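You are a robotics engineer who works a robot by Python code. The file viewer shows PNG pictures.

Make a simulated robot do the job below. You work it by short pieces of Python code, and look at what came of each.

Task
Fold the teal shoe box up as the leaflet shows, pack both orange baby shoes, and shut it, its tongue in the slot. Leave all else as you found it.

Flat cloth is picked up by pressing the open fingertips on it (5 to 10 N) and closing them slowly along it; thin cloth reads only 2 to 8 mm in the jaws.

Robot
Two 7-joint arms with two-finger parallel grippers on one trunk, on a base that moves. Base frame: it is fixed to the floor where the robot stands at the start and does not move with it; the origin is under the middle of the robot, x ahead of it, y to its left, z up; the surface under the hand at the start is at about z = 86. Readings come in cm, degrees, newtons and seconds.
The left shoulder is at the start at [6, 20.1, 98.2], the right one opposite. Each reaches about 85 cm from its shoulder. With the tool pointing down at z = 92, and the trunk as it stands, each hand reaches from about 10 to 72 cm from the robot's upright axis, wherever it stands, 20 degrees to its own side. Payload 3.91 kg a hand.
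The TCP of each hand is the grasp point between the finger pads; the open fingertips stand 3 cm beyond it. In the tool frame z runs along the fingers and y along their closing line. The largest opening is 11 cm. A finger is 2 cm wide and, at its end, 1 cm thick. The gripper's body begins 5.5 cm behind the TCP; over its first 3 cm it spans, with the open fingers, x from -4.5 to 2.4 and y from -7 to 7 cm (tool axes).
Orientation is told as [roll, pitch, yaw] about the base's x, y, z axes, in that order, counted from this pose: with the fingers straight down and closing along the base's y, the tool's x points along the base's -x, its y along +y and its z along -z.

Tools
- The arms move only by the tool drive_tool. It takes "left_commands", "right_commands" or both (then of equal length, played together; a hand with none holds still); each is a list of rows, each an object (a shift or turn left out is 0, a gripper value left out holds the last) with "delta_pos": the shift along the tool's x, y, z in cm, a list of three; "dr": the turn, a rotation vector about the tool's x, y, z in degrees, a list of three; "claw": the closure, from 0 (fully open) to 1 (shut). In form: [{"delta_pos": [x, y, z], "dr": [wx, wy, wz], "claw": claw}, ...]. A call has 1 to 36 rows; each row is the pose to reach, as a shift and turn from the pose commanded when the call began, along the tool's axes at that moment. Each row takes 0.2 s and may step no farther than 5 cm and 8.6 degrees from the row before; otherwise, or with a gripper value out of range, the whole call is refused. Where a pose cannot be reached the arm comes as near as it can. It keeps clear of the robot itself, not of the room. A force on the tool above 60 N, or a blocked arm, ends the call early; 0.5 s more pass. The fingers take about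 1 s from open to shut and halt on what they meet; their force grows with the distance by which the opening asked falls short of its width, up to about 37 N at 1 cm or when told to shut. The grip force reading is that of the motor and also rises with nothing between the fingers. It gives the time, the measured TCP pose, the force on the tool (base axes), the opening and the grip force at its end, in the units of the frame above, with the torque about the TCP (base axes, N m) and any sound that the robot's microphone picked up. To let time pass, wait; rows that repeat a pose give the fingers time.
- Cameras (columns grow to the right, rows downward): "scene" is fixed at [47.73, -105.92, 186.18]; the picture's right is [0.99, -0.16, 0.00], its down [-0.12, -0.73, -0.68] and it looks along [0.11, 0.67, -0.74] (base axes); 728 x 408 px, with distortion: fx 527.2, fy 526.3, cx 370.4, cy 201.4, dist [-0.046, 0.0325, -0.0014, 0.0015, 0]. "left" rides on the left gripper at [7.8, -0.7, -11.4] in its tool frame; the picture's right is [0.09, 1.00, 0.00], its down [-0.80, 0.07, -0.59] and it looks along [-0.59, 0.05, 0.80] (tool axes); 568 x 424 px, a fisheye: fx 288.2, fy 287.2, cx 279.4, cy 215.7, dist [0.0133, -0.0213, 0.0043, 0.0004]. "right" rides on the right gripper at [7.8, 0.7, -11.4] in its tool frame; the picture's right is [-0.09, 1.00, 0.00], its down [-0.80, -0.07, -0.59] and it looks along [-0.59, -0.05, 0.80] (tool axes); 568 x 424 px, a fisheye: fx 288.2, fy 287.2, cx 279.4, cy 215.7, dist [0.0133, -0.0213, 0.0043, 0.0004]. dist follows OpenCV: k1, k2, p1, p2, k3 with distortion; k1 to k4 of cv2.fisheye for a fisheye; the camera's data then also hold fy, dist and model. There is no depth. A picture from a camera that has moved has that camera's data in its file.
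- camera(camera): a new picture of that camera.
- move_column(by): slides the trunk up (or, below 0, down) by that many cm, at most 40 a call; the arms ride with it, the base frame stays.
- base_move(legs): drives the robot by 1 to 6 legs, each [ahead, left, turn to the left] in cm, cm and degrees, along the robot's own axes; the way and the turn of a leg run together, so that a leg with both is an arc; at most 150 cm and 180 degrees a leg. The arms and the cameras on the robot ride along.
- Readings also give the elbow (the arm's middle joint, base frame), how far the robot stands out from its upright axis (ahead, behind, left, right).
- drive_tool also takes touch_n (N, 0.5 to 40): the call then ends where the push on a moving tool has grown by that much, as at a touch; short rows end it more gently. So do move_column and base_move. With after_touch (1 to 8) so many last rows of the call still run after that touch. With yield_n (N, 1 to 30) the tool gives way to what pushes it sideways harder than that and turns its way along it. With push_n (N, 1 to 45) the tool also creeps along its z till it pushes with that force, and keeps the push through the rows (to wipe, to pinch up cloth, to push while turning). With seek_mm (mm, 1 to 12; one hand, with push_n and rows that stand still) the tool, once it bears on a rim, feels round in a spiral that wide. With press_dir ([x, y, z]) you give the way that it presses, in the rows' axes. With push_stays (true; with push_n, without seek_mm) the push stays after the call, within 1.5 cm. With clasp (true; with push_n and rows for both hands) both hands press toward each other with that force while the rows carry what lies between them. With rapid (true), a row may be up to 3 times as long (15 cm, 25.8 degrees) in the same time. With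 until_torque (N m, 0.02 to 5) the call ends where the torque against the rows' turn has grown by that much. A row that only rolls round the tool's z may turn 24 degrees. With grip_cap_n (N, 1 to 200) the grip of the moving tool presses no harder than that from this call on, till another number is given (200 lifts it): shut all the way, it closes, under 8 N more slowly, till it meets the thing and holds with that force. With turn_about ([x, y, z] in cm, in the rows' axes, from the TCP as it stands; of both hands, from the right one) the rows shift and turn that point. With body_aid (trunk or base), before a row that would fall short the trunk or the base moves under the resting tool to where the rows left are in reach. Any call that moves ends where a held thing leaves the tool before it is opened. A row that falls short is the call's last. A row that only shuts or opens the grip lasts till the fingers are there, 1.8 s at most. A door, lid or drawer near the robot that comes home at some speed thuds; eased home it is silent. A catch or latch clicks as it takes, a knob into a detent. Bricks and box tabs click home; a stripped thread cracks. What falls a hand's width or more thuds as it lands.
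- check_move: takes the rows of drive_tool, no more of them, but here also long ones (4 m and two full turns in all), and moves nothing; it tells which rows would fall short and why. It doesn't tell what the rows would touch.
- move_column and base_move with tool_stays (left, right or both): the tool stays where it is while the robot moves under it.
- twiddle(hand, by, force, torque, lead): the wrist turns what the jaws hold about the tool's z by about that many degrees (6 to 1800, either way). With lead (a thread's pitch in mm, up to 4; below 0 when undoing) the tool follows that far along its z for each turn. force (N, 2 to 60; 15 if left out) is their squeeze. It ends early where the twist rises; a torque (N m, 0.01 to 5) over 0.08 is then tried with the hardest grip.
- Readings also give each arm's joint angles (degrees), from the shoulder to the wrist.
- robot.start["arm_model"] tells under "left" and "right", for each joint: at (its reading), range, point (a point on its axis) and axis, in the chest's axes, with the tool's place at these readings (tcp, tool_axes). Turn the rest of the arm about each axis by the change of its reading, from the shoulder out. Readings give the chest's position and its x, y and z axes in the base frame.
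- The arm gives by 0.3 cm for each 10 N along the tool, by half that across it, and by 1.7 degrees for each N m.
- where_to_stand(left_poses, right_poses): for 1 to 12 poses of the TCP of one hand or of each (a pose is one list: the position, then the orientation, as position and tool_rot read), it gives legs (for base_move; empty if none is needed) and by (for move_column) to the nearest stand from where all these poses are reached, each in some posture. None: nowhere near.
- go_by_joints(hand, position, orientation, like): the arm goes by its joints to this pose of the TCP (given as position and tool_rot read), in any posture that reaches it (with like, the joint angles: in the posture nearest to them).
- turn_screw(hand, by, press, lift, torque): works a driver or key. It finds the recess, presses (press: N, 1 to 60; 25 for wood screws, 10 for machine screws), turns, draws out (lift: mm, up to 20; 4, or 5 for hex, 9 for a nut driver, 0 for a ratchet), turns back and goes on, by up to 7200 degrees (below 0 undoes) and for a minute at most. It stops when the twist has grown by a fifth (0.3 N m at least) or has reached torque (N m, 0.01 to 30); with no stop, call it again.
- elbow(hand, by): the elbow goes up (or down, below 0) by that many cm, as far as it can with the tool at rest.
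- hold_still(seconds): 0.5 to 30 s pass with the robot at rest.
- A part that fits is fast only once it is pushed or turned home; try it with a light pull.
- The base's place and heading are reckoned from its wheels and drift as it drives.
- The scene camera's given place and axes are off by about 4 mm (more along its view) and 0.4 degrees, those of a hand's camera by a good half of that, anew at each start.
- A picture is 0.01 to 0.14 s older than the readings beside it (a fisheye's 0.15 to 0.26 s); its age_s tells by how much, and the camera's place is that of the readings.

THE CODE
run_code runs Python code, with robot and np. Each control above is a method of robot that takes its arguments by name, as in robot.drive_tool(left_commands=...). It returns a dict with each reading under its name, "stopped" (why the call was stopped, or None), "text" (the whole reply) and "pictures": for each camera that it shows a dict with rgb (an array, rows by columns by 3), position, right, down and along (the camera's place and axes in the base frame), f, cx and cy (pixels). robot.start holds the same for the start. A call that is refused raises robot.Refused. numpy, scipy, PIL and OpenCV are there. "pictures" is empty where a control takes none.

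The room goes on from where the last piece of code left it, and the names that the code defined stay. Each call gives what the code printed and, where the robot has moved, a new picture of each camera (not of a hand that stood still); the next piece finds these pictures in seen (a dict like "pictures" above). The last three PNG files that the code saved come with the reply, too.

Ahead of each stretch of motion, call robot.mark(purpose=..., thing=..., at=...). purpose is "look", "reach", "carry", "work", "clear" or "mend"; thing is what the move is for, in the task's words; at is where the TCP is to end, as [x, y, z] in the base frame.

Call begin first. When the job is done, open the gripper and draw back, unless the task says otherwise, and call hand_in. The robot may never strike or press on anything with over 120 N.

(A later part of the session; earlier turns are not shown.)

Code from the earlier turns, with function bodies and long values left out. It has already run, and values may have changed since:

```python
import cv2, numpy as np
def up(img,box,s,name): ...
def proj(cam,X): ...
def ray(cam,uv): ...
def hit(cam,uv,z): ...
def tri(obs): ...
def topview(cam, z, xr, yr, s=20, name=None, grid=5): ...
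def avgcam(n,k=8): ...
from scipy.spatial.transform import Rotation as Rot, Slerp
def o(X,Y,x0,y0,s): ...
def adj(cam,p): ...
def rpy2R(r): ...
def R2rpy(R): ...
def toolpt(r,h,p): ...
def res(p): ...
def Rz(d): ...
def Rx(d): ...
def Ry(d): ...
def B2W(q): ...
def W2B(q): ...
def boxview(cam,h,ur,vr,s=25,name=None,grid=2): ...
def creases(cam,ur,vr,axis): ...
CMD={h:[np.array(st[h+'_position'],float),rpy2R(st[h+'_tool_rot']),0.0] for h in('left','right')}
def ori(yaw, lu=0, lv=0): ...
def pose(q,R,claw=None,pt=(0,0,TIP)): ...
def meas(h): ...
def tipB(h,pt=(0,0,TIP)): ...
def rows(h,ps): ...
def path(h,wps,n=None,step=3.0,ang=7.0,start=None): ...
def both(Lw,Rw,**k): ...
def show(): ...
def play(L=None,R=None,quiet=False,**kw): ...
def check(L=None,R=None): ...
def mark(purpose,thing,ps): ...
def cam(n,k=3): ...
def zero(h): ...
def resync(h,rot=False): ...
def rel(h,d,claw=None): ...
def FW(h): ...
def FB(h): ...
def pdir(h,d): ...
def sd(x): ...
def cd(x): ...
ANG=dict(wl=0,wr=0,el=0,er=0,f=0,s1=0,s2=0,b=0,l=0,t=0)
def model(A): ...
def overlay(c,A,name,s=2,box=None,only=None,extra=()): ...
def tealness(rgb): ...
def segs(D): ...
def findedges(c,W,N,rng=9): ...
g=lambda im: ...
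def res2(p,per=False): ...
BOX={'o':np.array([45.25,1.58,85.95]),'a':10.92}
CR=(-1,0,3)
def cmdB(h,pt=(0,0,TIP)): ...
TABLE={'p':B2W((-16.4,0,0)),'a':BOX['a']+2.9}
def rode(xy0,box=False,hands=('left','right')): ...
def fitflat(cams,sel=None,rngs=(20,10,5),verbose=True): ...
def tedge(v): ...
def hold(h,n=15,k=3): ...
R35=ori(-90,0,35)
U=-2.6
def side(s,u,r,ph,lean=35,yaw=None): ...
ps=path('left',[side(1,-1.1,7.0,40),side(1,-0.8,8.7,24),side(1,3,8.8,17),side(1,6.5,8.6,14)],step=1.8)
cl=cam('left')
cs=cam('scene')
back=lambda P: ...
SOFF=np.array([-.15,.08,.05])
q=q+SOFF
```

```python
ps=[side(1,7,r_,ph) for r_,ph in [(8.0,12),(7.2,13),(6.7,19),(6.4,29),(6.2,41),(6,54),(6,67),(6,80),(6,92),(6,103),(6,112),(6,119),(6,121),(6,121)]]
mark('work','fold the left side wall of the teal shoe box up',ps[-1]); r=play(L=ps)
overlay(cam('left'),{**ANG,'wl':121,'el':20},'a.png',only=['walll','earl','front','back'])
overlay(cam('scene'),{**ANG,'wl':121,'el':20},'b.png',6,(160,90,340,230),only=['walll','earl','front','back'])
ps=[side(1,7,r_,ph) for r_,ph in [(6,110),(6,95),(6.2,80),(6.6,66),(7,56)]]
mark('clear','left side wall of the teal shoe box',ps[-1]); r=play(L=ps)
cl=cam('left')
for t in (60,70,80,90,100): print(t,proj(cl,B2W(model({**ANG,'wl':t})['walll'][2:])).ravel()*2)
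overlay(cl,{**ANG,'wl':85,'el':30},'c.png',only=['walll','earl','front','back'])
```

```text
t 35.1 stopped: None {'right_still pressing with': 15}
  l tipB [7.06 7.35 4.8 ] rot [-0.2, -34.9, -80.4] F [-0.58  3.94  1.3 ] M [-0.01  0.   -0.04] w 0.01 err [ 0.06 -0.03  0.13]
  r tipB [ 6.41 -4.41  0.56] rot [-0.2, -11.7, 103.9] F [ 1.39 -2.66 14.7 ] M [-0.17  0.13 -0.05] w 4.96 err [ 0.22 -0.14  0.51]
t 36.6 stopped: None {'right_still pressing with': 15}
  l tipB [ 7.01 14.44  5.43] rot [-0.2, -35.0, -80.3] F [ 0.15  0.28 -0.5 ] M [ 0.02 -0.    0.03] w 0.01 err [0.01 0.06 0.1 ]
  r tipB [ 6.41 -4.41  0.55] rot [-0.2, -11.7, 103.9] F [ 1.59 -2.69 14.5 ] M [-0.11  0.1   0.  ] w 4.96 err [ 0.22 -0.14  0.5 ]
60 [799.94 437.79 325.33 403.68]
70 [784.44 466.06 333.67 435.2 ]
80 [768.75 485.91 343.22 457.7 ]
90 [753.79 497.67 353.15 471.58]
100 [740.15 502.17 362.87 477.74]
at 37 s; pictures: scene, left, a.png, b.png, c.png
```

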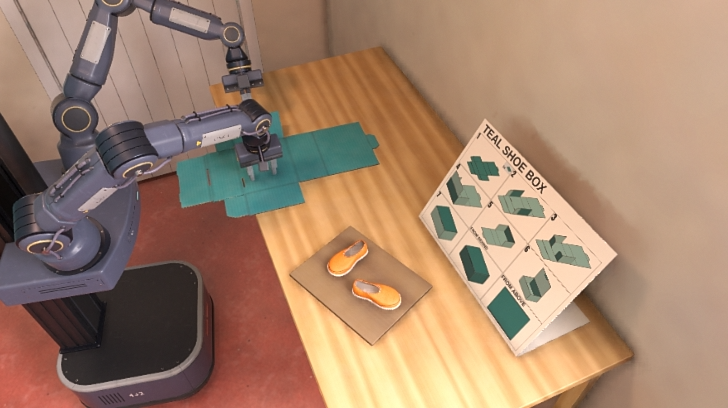

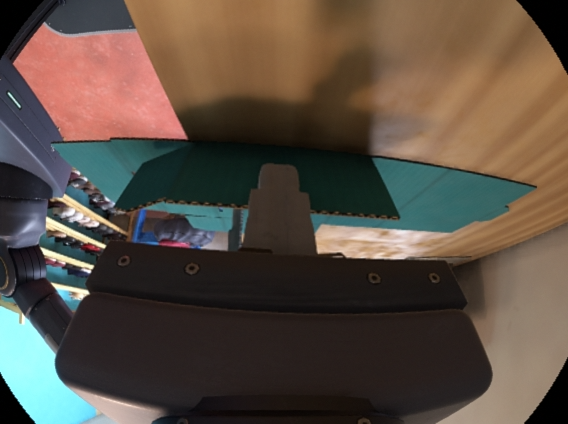

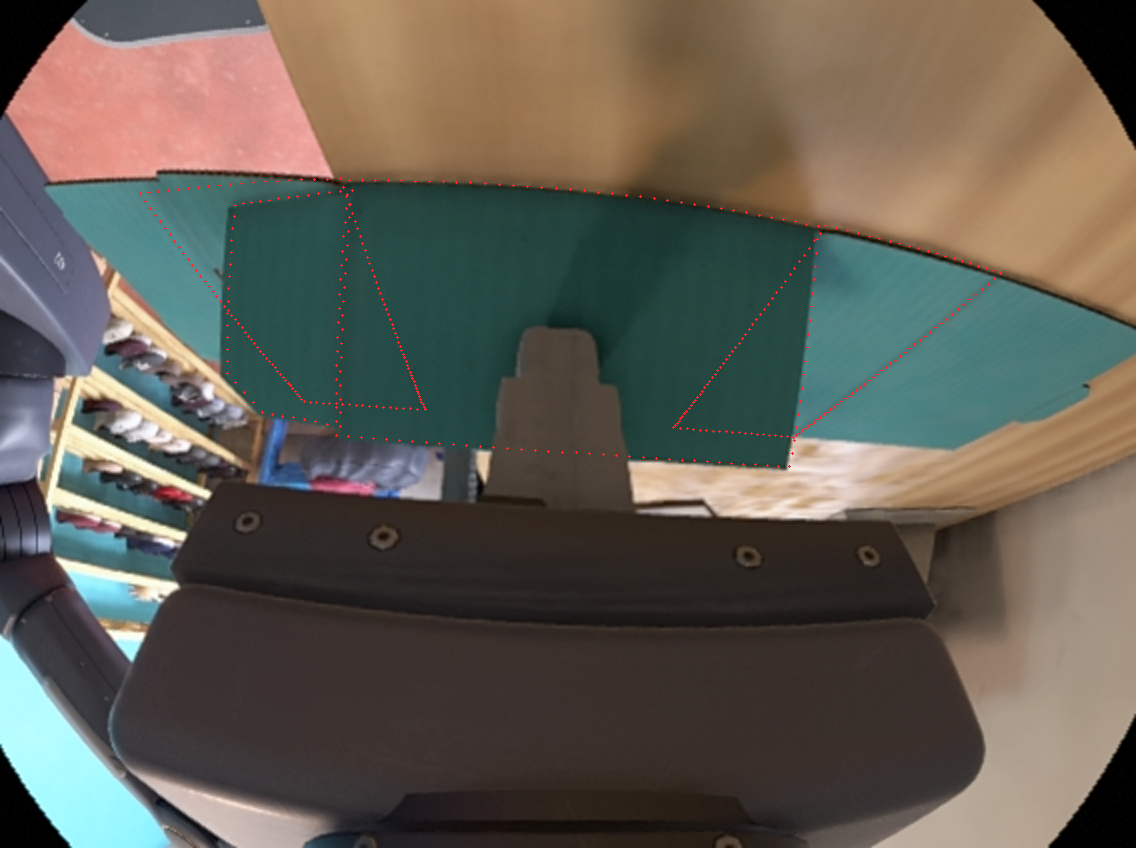

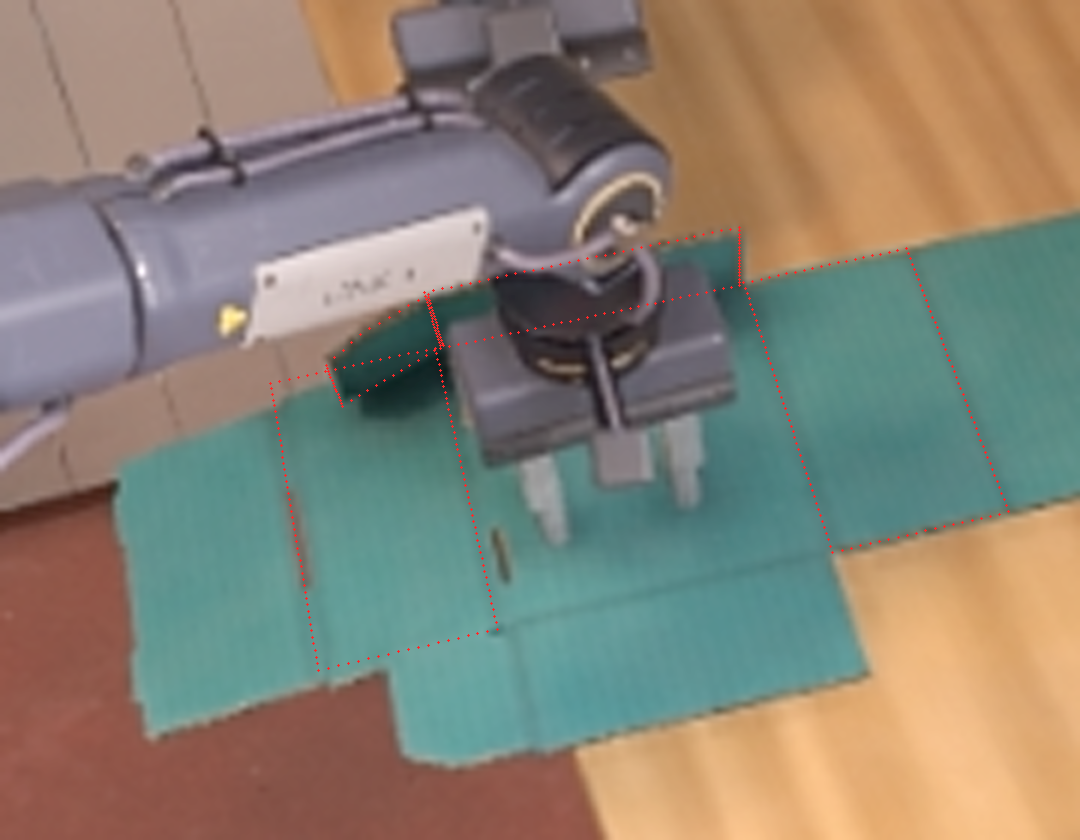

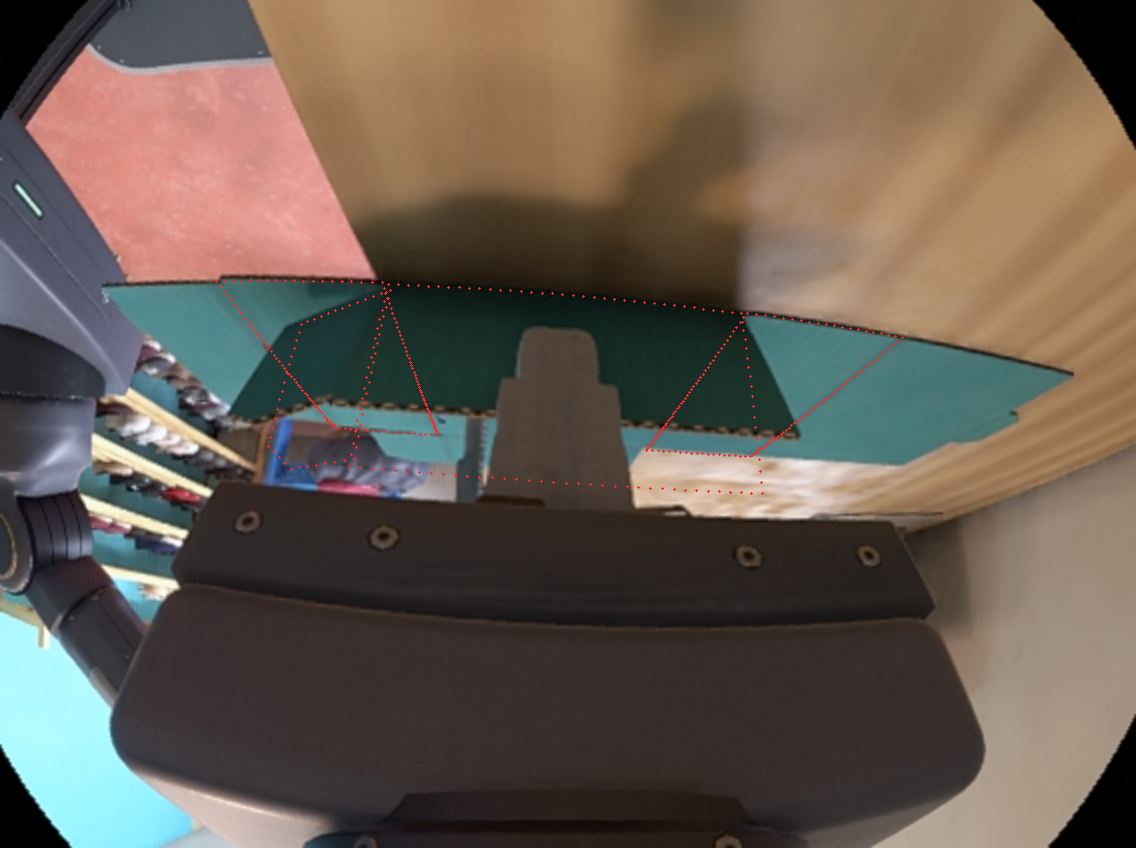

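```python
ps=[side(1,7,r_,ph,ln) for r_,ph,ln in [(6.7,66,35),(6.5,80,34),(6.5,94,32),(6.5,108,30),(6.5,120,27),(6.5,131,24),(6.6,141,21),(6.7,150,18),(6.8,157,15),(6.8,160,14),(6.8,160,14),(6.8,160,14)]]
mark('work','fold the left side wall of the teal shoe box up',ps[-1]); r=play(L=ps)
overlay(cam('left'),{**ANG,'wl':160,'el':10},'a.png',only=['walll','earl','front','back'])
overlay(cam('scene'),{**ANG,'wl':160,'el':10},'b.png',6,(160,90,340,230),only=['walll','earl','front','back'])
```

```text
t 39.2 stopped: None {'left_mean force': [-2.35, 7.91, 4.98], 'right_mean force': [2.31, -2.61, 15.3], 'right_still pressing with': 15}
  l tipB [7.14 4.38 2.33] rot [0.0, -13.8, -80.4] F [-1.06  8.18  4.98] M [ 0.09  0.06 -0.03] w 0.01 err [0.14 0.14 0.15]
  r tipB [ 6.4  -4.42  0.55] rot [-0.2, -11.7, 103.9] F [ 1.86 -2.95 15.3 ] M [-0.11  0.07  0.02] w 4.96 err [ 0.22 -0.15  0.5 ]
at 39 s; pictures: scene, left, a.png, b.png
```

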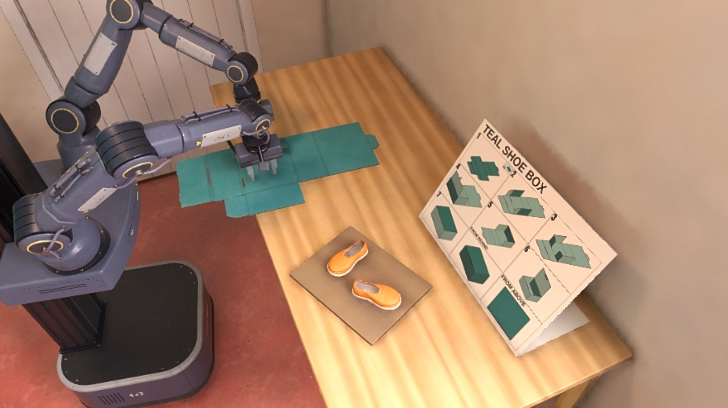

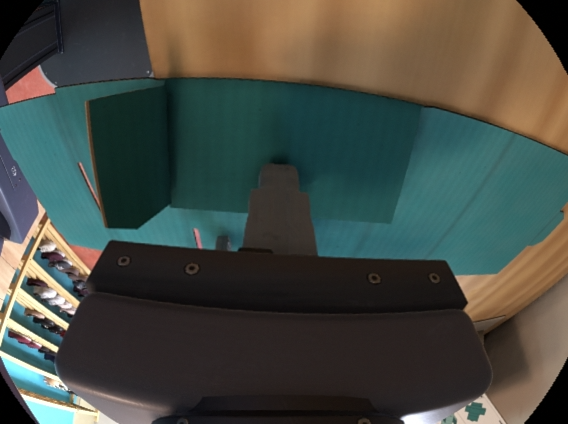

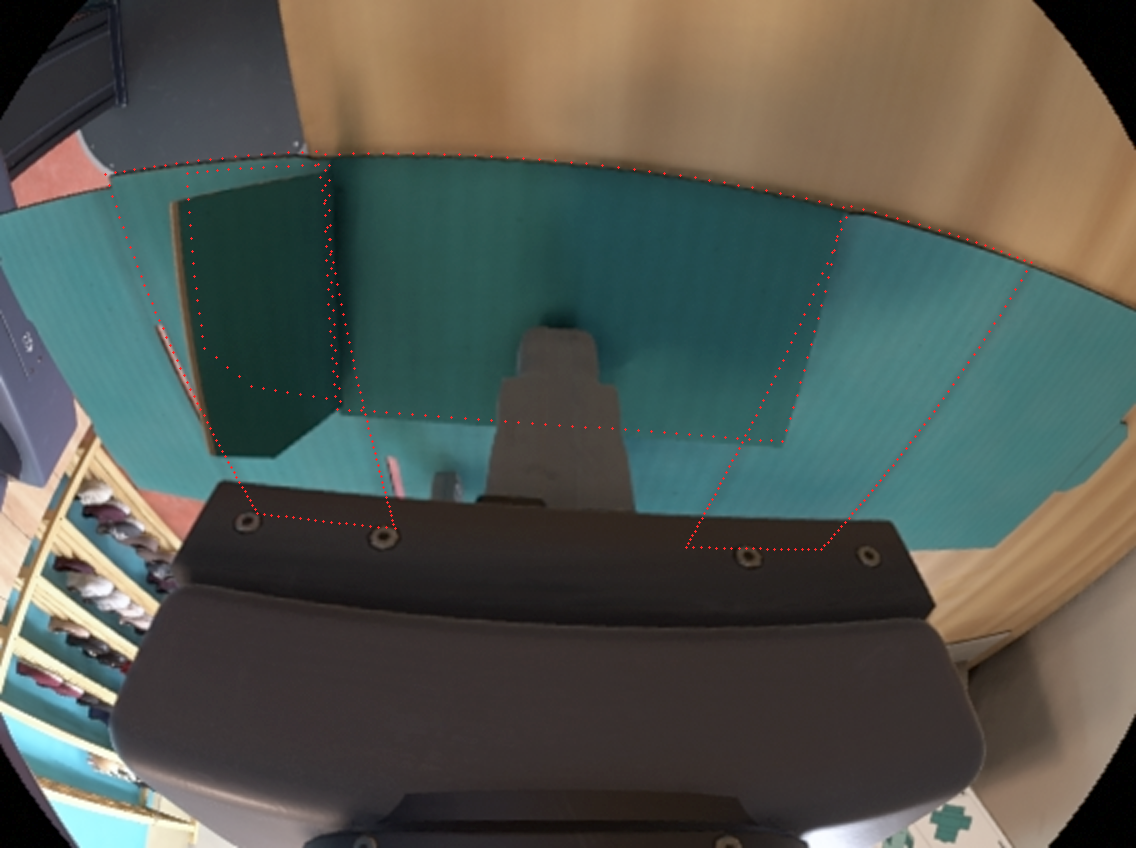

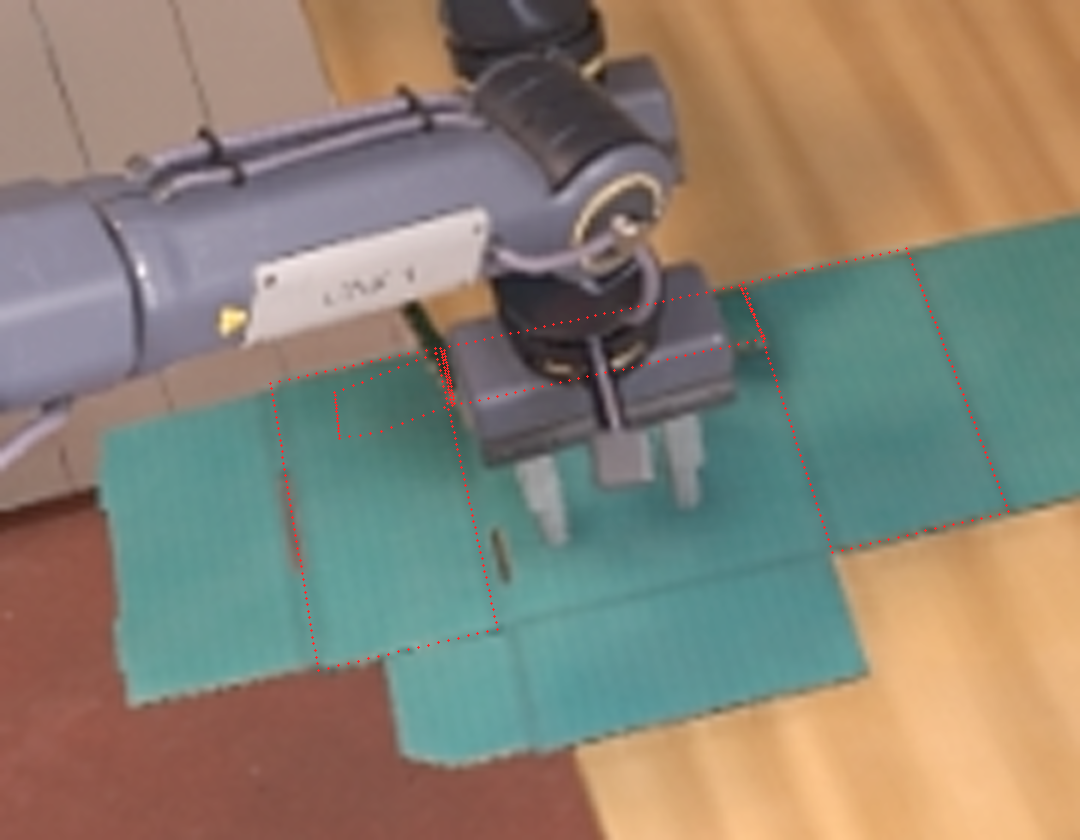

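```python
ps=[side(1,7,r_,ph,ln) for r_,ph,ln in [(6.7,152,15),(6.6,140,17),(6.5,126,19),(6.5,110,21),(6.6,94,23),(6.9,78,25),(7.4,64,25),(7.8,58,25)]]
mark('clear','left side wall of the teal shoe box',ps[-1]); r=play(L=ps)
cl=cam('left')
for t in (60,70,80,90,100): print(t,proj(cl,B2W(model({**ANG,'wl':t})['walll'][2:])).ravel()*2)
overlay(cl,{**ANG,'wl':82,'el':0},'c.png',only=['walll','earl','front','back'])
```

```text
t 41.2 stopped: None {'right_still pressing with': 15}
  l tipB [ 7.1  14.6   6.38] rot [-0.3, -25.1, -80.5] F [-0.55 -0.92  0.4 ] M [-0.01 -0.01  0.05] w 0.01 err [ 0.11 -0.08  0.09]
  r tipB [ 6.39 -4.41  0.55] rot [-0.2, -11.8, 103.8] F [ 2.89 -2.19 14.2 ] M [-0.12  0.11  0.06] w 4.96 err [ 0.21 -0.15  0.5 ]
60 [796.88 415.85 336.35 382.33]
70 [784.18 449.11 341.75 418.67]
80 [770.25 474.95 349.07 447.22]
90 [756.19 492.99 357.43 467.5 ]
100 [742.77 503.54 366.15 479.83]
at 41 s; pictures: scene, left, c.png
```

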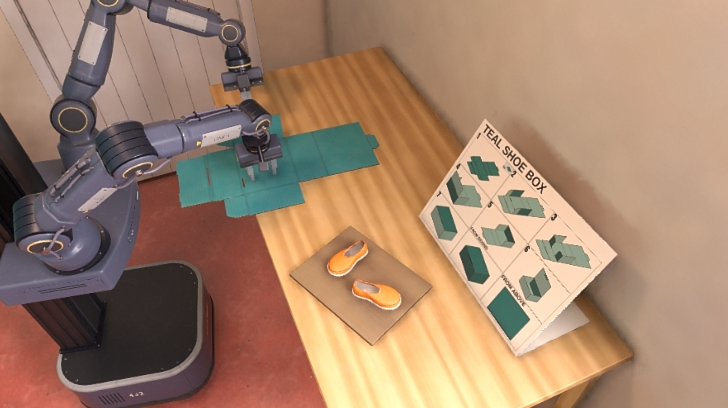

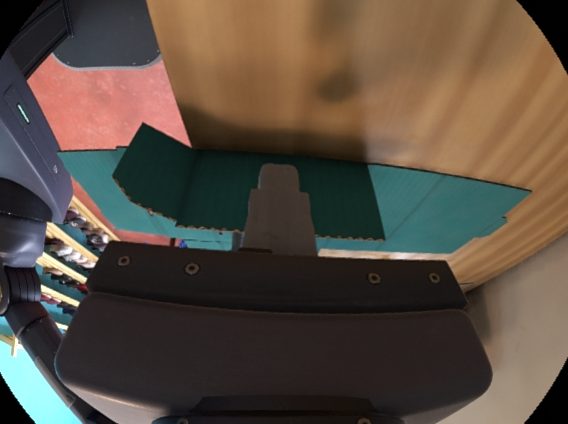

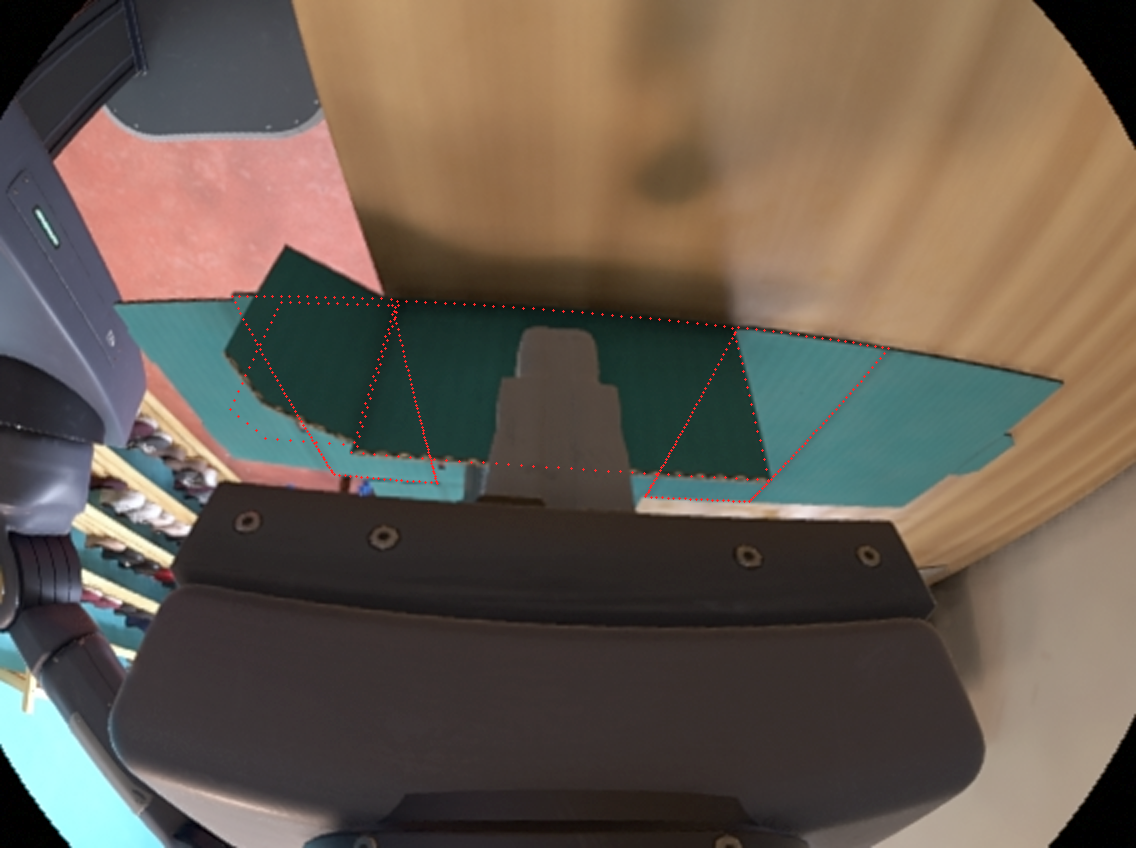

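```python
ANG.update(wl=81.5,el=-28)
resync('right',True); resync('left',True)
print([tedge(v) for v in (-21,-17)])
RLh=ori(-90,0,10)
Lw=[pose((7.3,13.5,9.6),ori(-90,0,20),.55),pose((7.5,7.0,9.6),RLh,.55),pose((7.5,4.6,5),RLh,.55),pose((7.5,4.2,0.65),RLh,.55)]
RR=ori(90,-10,-35); U=0.25
Rw=[pose((6.2,-5.2,2.2),ori(90,0,-13),1),pose((3,-14,3.2),ori(90,-6,-26),1,CR),pose((U,-18.8,2.2),RR,1,CR)]
Lp,Rp=both(Lw,Rw,step=2.2); check(Lp,Rp)
mark('reach','right side wall of the teal shoe box',Rp[-1]); r=play(Lp,Rp)
hold('left',15,4)
cr=cam('right'); overlay(cr,ANG,'a.png',only=['wallr','earr','front','back'],extra=[(tedge(v),v,0) for v in range(-30,-16,2)])
```

```text
[np.float64(2.1570363571498294), np.float64(1.833364272287179)]
every row is in reach
t 44.4 stopped: None {}
  l tipB [7.36 4.12 0.67] rot [0.2, -9.7, -80.6] F [-0.1  -0.59 -0.6 ] M [-0.01 -0.02  0.01] w 4.89 err [-0.15 -0.1   0.03]
  r tipB [  0.22 -19.56   1.46] rot [-11.4, -34.7, 103.1] F [-0.92 -0.05  1.3 ] M [-0.01  0.02 -0.01] w 0.0 err [-0.07  0.06 -0.16]
t 45.4 stopped: None {'left_mean force': [-1.38, 0.6, 12.03], 'left_still pressing with': 15, 'right_mean force': [0.11, -0.09, -0.07]}
  l tipB [7.42 4.11 0.49] rot [0.1, -9.8, -80.8] F [-1.27  0.81 12.03] M [0.12 0.19 0.  ] w 4.89 err [-0.04  0.06  0.49]
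  r tipB [  0.18 -19.55   1.44] rot [-11.4, -34.8, 103.2] F [ 0.09 -0.11 -0.07] M [-0.01 -0.03  0.  ] w 0.0 err [-0.11  0.06 -0.19]
at 45 s; pictures: scene, right, left, a.png
```

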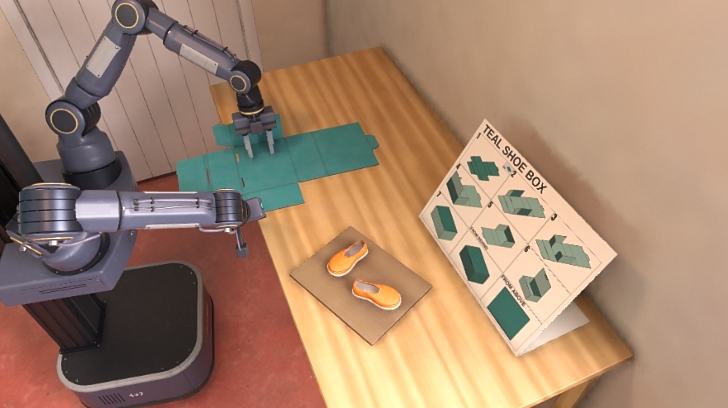

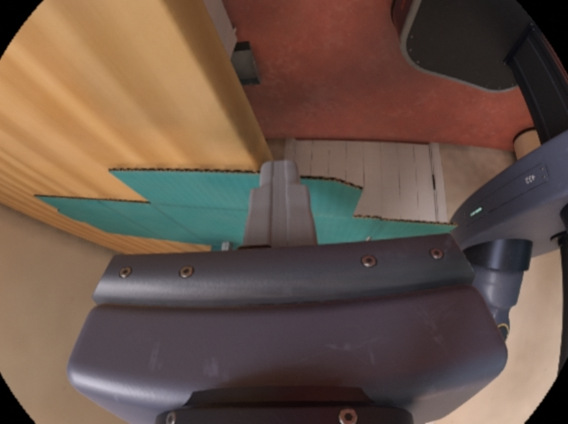

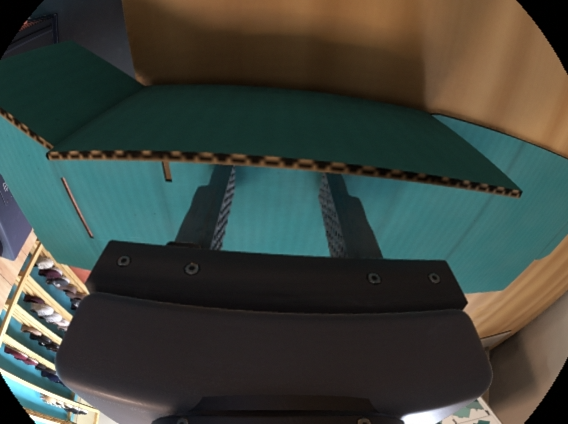

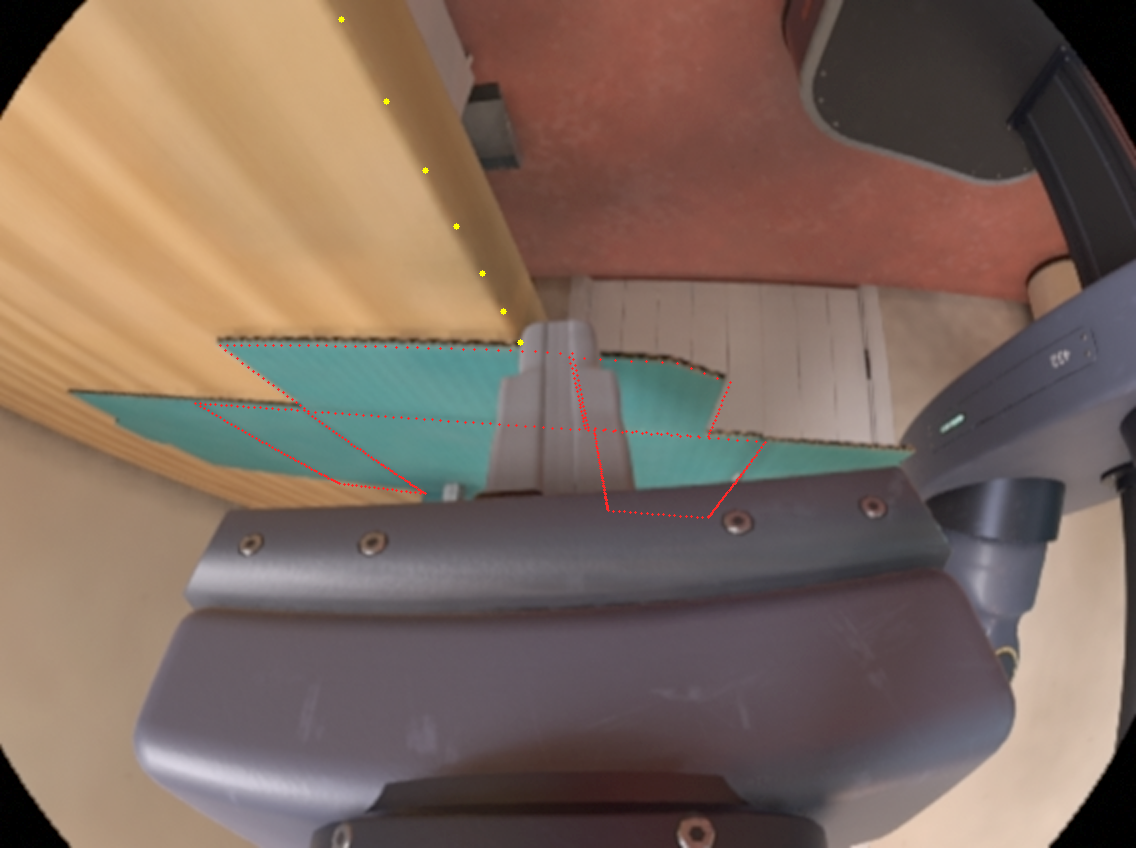

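```python
def sideR(u,r,ph,lean=35,lu=0): return pose((u,-(9.65+r*cd(ph)),0.2+r*sd(ph)),ori(90,lu,-lean),1,CR)
U=0.45
ps=path('right',[pose((U,-18.6,1.0),RR,1,CR),pose((U,-18.3,-0.5),RR,1,CR),pose((U,-16.9,-1.0),RR,1,CR)],step=1.2)
mark('reach','right side wall of the teal shoe box',ps[-1]); r=play(R=ps)
if np.linalg.norm(FW('right'))<4:
    ps=[sideR(*a) for a in [(U,7.15,-2,35,-10),(U,7.0,6,35,-10),(U+.1,6.8,15,35,-10),(1.2,6.6,25,35,-9),(2.5,6.5,37,35,-7),(4.2,6.4,50,35,-4),(6,6.4,64,35,-2),(7,6.4,78,34,0)]]
    mark('work','fold the right side wall of the teal shoe box up',ps[-1]); r=play(R=ps)
overlay(cam('right'),{**ANG,'wr':78},'a.png',only=['wallr','earr','front','back'])
```

```text
t 46.8 stopped: None {'left_still pressing with': 15}
  l tipB [7.43 4.11 0.5 ] rot [0.1, -9.8, -80.8] F [-1.6   1.37 15.2 ] M [ 0.1   0.18 -0.01] w 4.89 err [-0.04  0.06  0.5 ]
  r tipB [  0.3  -17.71  -1.86] rot [-11.4, -34.8, 103.2] F [-0.25 -0.26  0.2 ] M [ 0.01 -0.    0.  ] w 0.0 err [-0.18  0.01 -0.29]
t 48.9 stopped: None {'left_still pressing with': 15}
  l tipB [7.72 4.45 0.64] rot [0.3, -9.5, -80.6] F [ 4.3   4.06 13.5 ] M [ 0.18  0.18 -0.02] w 4.83 err [0.24 0.39 0.64]
  r tipB [  6.85 -11.98   5.54] rot [-0.1, -33.8, 99.3] F [-1.45 -2.7   0.1 ] M [-0.06  0.04  0.03] w 0.0 err [-0.15 -0.17 -0.36]
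at 49 s; pictures: scene, right, a.png
```

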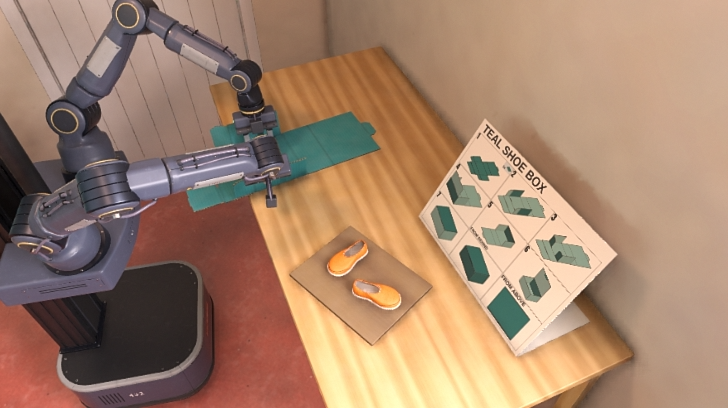

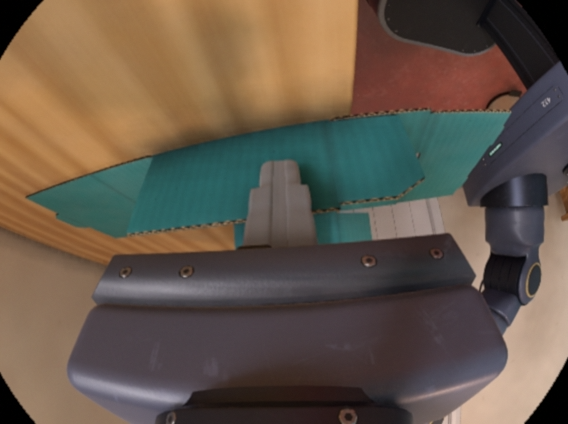

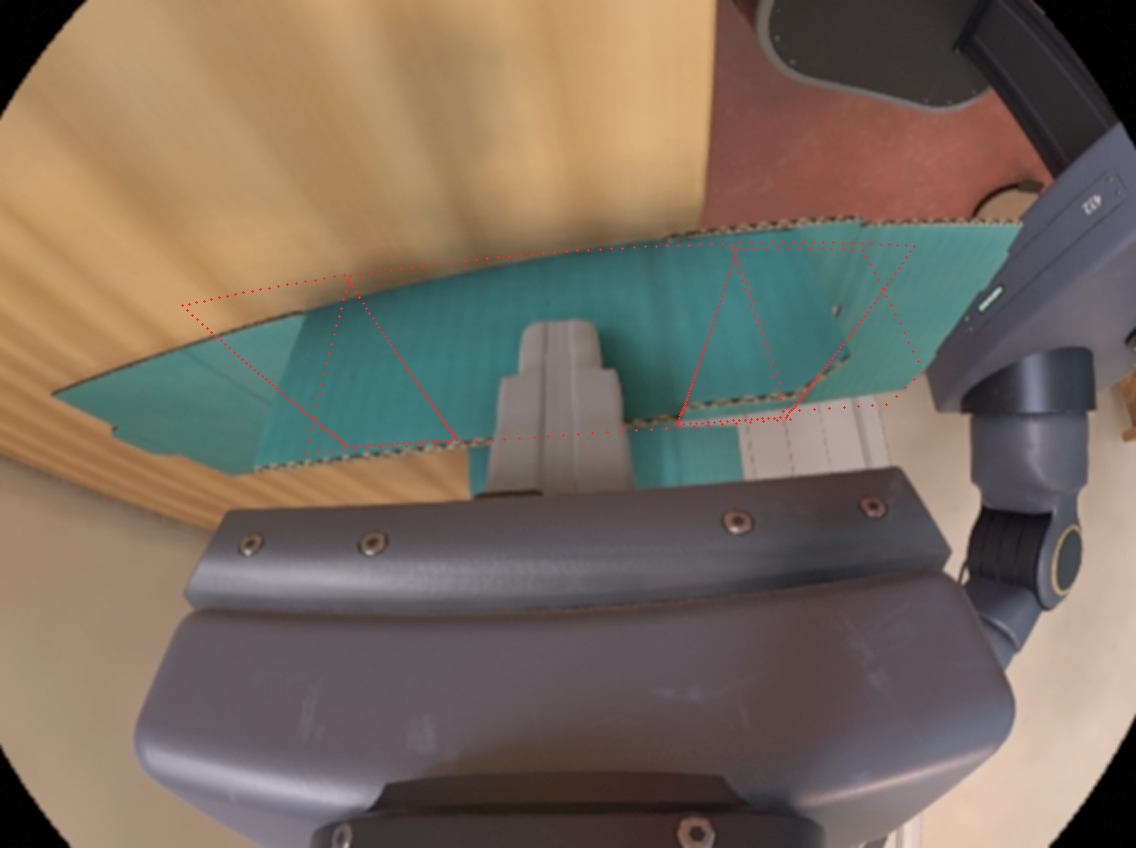

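```python
cs=cam('scene'); cr=cam('right'); cl=cam('left')
piv=B2W((7.4,4,0)); BOX['o']=piv+Rz(7)@(BOX['o']-piv); BOX['a']+=7
rear=lambda P:(P[:,0]>15.2)
q=fitflat([cs],rear,(20,10,5))+SOFF; BOX['o'][:2]=q[:2]; BOX['a']=q[2]
fitflat([cr,cl],lambda P:(P[:,0]>15.2)|(P[:,0]<-5.5),(6,4))
show(); print(tipB('right',CR),[tedge(v) for v in (-10,0,10)])
overlay(cr,{**ANG,'wr':76},'a.png',only=['wallr','earr','front','back','lid','inner'])
overlay(cl,{**ANG,'wr':76},'b.png',only=['walll','earl','front','back','lid','slotl','slot'])
```

```text
[28.9   3.22 18.19] [36] 0.09
[28.96  3.17 18.38] [48, 22] 1.31
  l tipB [7.13 3.59 0.64] rot [0.3, -9.5, -80.6] F [ 4.89  3.34 13.5 ] M [ 0.21  0.15 -0.02] w 4.83 err [0.3  0.34 0.64]
  r tipB [  3.69 -12.5    5.54] rot [-0.1, -33.8, 99.3] F [-1.86 -2.44  0.1 ] M [-0.06  0.05  0.03] w 0.0 err [-0.17 -0.14 -0.36]
[  3.82 -11.68   6.09] [np.float64(-1.5391955278262213), np.float64(-0.76611426115331), np.float64(0.006967005519600944)]
at 49 s; pictures: a.png, b.png
```

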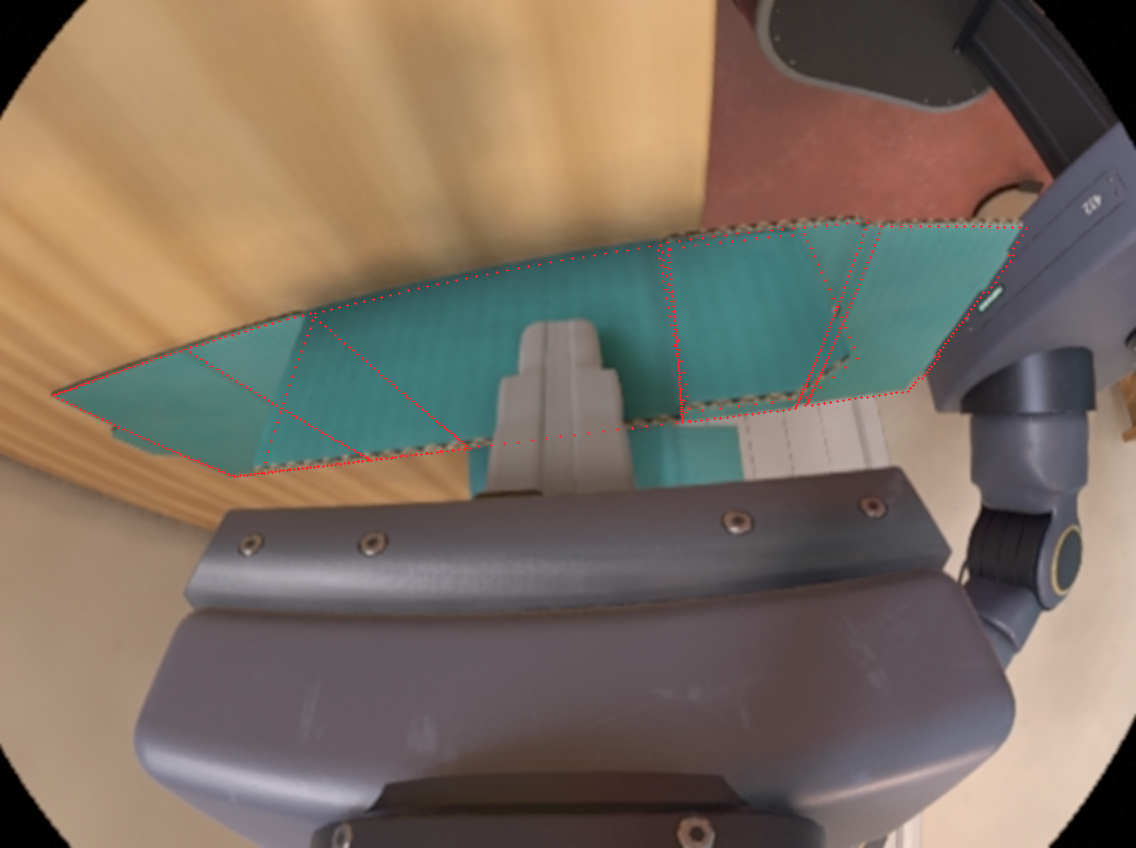

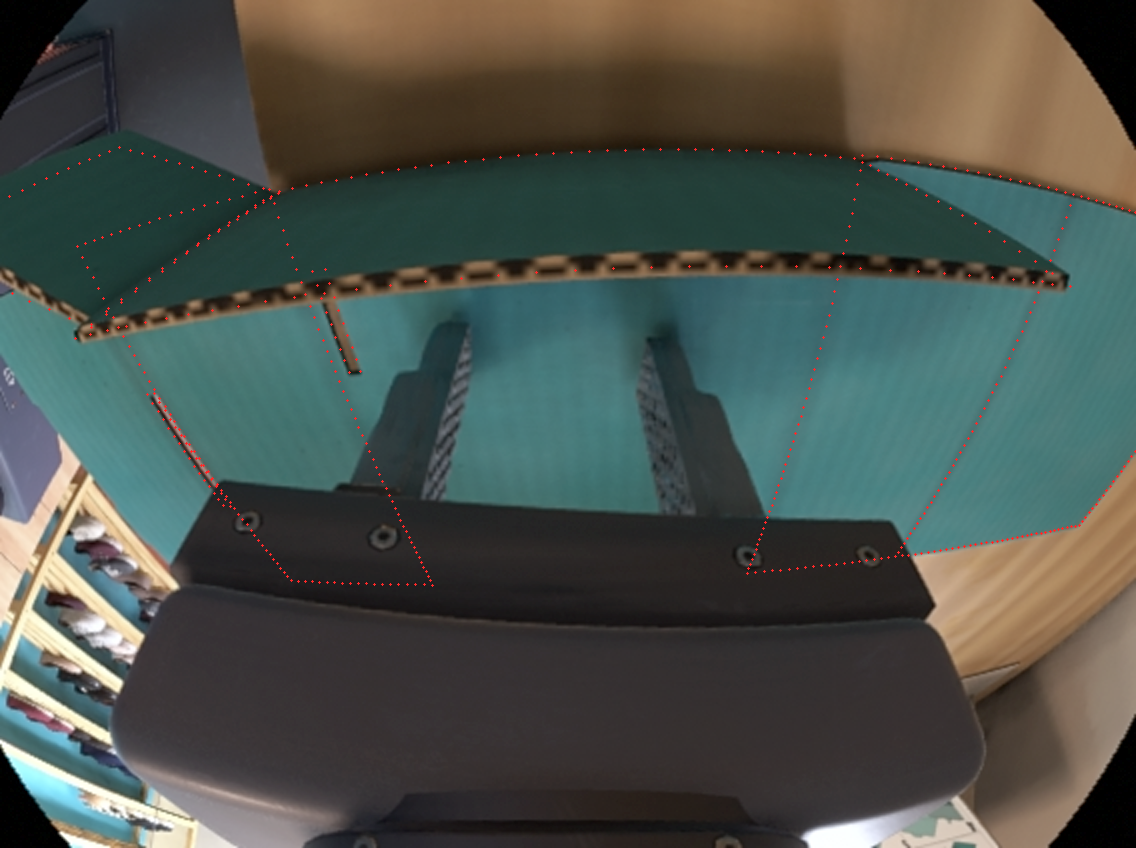

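```python
BOX['o'][:2]=[28.85,3.25]; BOX['a']=18.27
resync('right',True); resync('left')
hold('left',24,2)
ps=[sideR(3.95,r_,ph,ln) for r_,ph,ln in [(6.25,80,34),(6.25,90,33),(6.3,102,31),(6.3,114,29),(6.35,125,27),(6.4,135,25),(6.4,144,23),(6.4,151,22),(6.4,153,22),(6.4,153,22),(6.4,153,22)]]
ps[0][1]=Slerp([0,1],Rot.from_matrix([CMD['right'][1],ps[0][1]]))(.5).as_matrix()
mark('work','fold the right side wall of the teal shoe box up',ps[-1]); r=play(R=ps)
print(tipB('right',CR))
overlay(cam('right'),{**ANG,'wr':152},'a.png',only=['wallr','earr','front','back'])
```

```text
t 49.5 stopped: None {'left_mean force': [3.0, 4.82, 20.17], 'left_still pressing with': 24, 'right_mean force': [0.79, -2.41, -0.72]}
  l tipB [7.05 3.68 0.63] rot [0.3, -9.5, -80.6] F [ 4.36  3.64 20.17] M [ 0.3   0.26 -0.05] w 4.83 err [0.07 0.13 0.76]
  r tipB [  3.72 -12.19   5.73] rot [-0.2, -33.8, 99.4] F [-0.01 -2.54 -0.72] M [-0.05 -0.03  0.  ] w 0.0 err [0.09 0.18 0.21]
t 52.2 stopped: None {'left_mean force': [2.86, 5.16, 24.81], 'left_still pressing with': 24, 'right_mean force': [0.95, -7.31, 6.65]}
  l tipB [7.05 3.67 0.62] rot [0.3, -9.5, -80.6] F [ 4.33  4.   24.81] M [ 0.32  0.26 -0.02] w 4.83 err [0.07 0.12 0.75]
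  r tipB [ 3.95 -5.07  3.12] rot [0.1, -22.0, 108.2] F [-1.39 -7.24  6.65] M [-0.04  0.03  0.01] w 0.0 err [ 0.01 -0.19  0.39]
[ 3.96 -4.14  3.49]
at 52 s; pictures: scene, right, a.png
```

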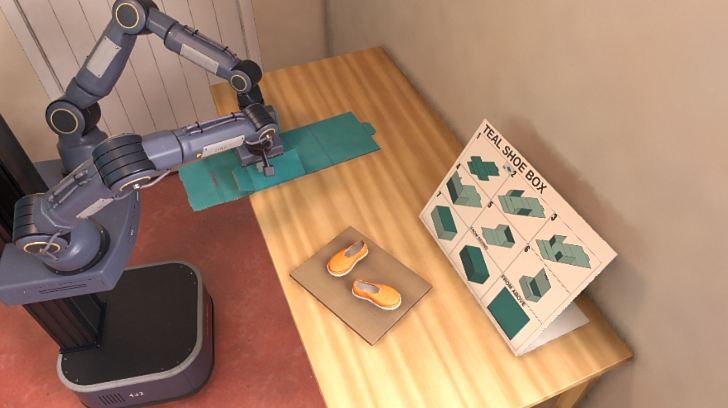

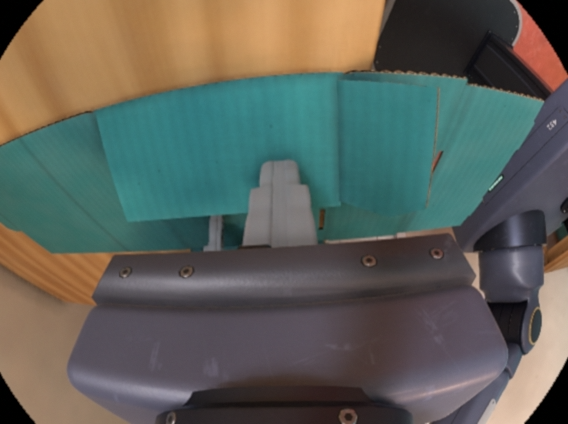

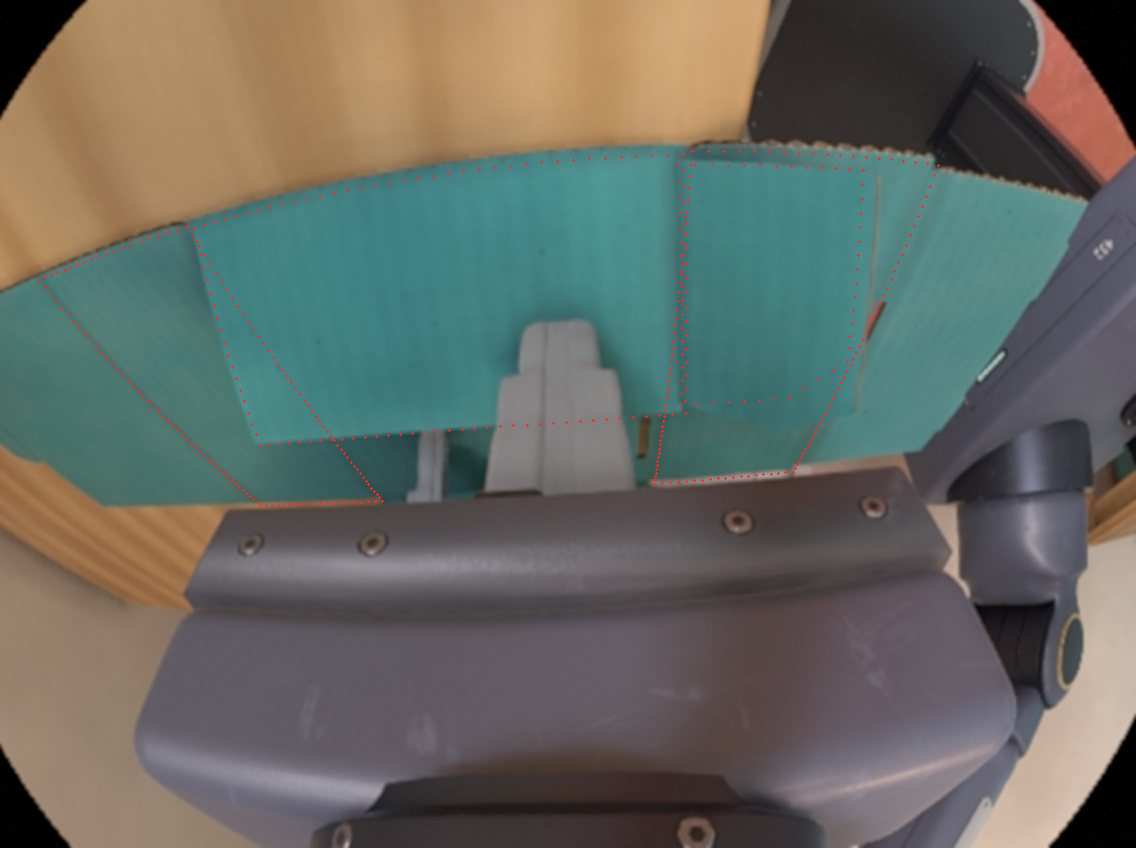

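```python
cr=cam('right'); p_,R_=meas('right')
for uv in [(531,323),(590,320),(519,340),(601,340),(518,374),(603,370),(502,378),(619,371),(496,440),(624,430),(488,497),(635,489)]:
    o_=R_.T@(cr['position']-p_); d_=R_.T@ray(cr,(np.array(uv)+.5)/2-.5); print(o_+d_*(1-o_[0])/d_[0],end=' ')
def cw(w): return 1-w/11
def earp(s,u,dpad,w,h=3.6,yaw=None):
    return pose((u,s*(9.65-(dpad-w/2)),h),ori((180 if s<0 else 0) if yaw is None else yaw),cw(w))
ps=[sideR(3.95,r_,ph,ln) for r_,ph,ln in [(6.4,143,22),(6.35,128,22),(6.3,110,22),(6.3,92,22),(6.6,74,22),(7.4,58,21)]]
ps2=path('right',[pose((1,-17.3,5),ori(125,0,-10),1),earp(-1,-4.3,-5.2,6.5)],start=ps[-1],ang=7.5)
ps3=path('right',[earp(-1,3.3,2.9,6.5),earp(-1,13,5,5,0.5)],start=ps2[-1],step=4)
print(len(ps+ps2+ps3)); check(R=ps+ps2+ps3)
```

```text
[ 1.   -0.75  3.41] [1.   0.9  3.31] [ 1.   -1.04  2.41] [1.   1.13 2.04] [ 1.   -0.96  0.61] [1.   1.08 0.49] [ 1.   -1.34  0.48] [1.   1.45 0.39] [ 1.   -1.27 -1.99] [ 1.    1.34 -1.95] [ 1.   -1.27 -3.7 ] [ 1.    1.38 -3.74] 25
every row is in reach
at 53 s; pictures: scene
```

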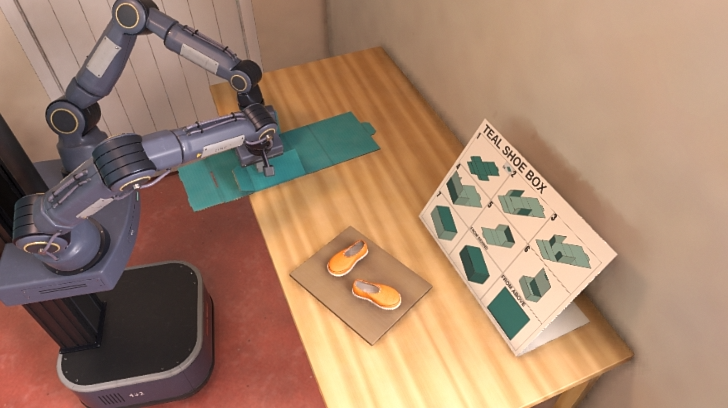

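```python
mark('reach','right ear of the teal shoe box',ps2[-1]); r=play(R=ps+ps2); print(r['right_joint angles'])
ANG.update(wr=76,er=-4)
overlay(cam('right'),ANG,'a.png',only=['wallr','earr','front','back'])
overlay(cam('scene'),ANG,'b.png',6,(160,90,340,230),only=['wallr','earr','walll','earl','front','back'])
```

```text
t 56.9 stopped: None {'left_still pressing with': 24}
  l tipB [7.05 3.67 0.62] rot [0.3, -9.5, -80.6] F [ 2.65  3.55 24.3 ] M [ 0.29  0.23 -0.01] w 4.83 err [0.07 0.12 0.75]
  r tipB [ -4.33 -17.87   3.78] rot [-0.1, 0.0, -161.3] F [-0.98 -0.1  -0.1 ] M [-0.   -0.01 -0.02] w 6.47 err [-0.03  0.23  0.18]
[15.0, 36.0, 37.5, 89.1, -42.0, 73.6, -160.8]
at 57 s; pictures: scene, right, a.png, b.png
```

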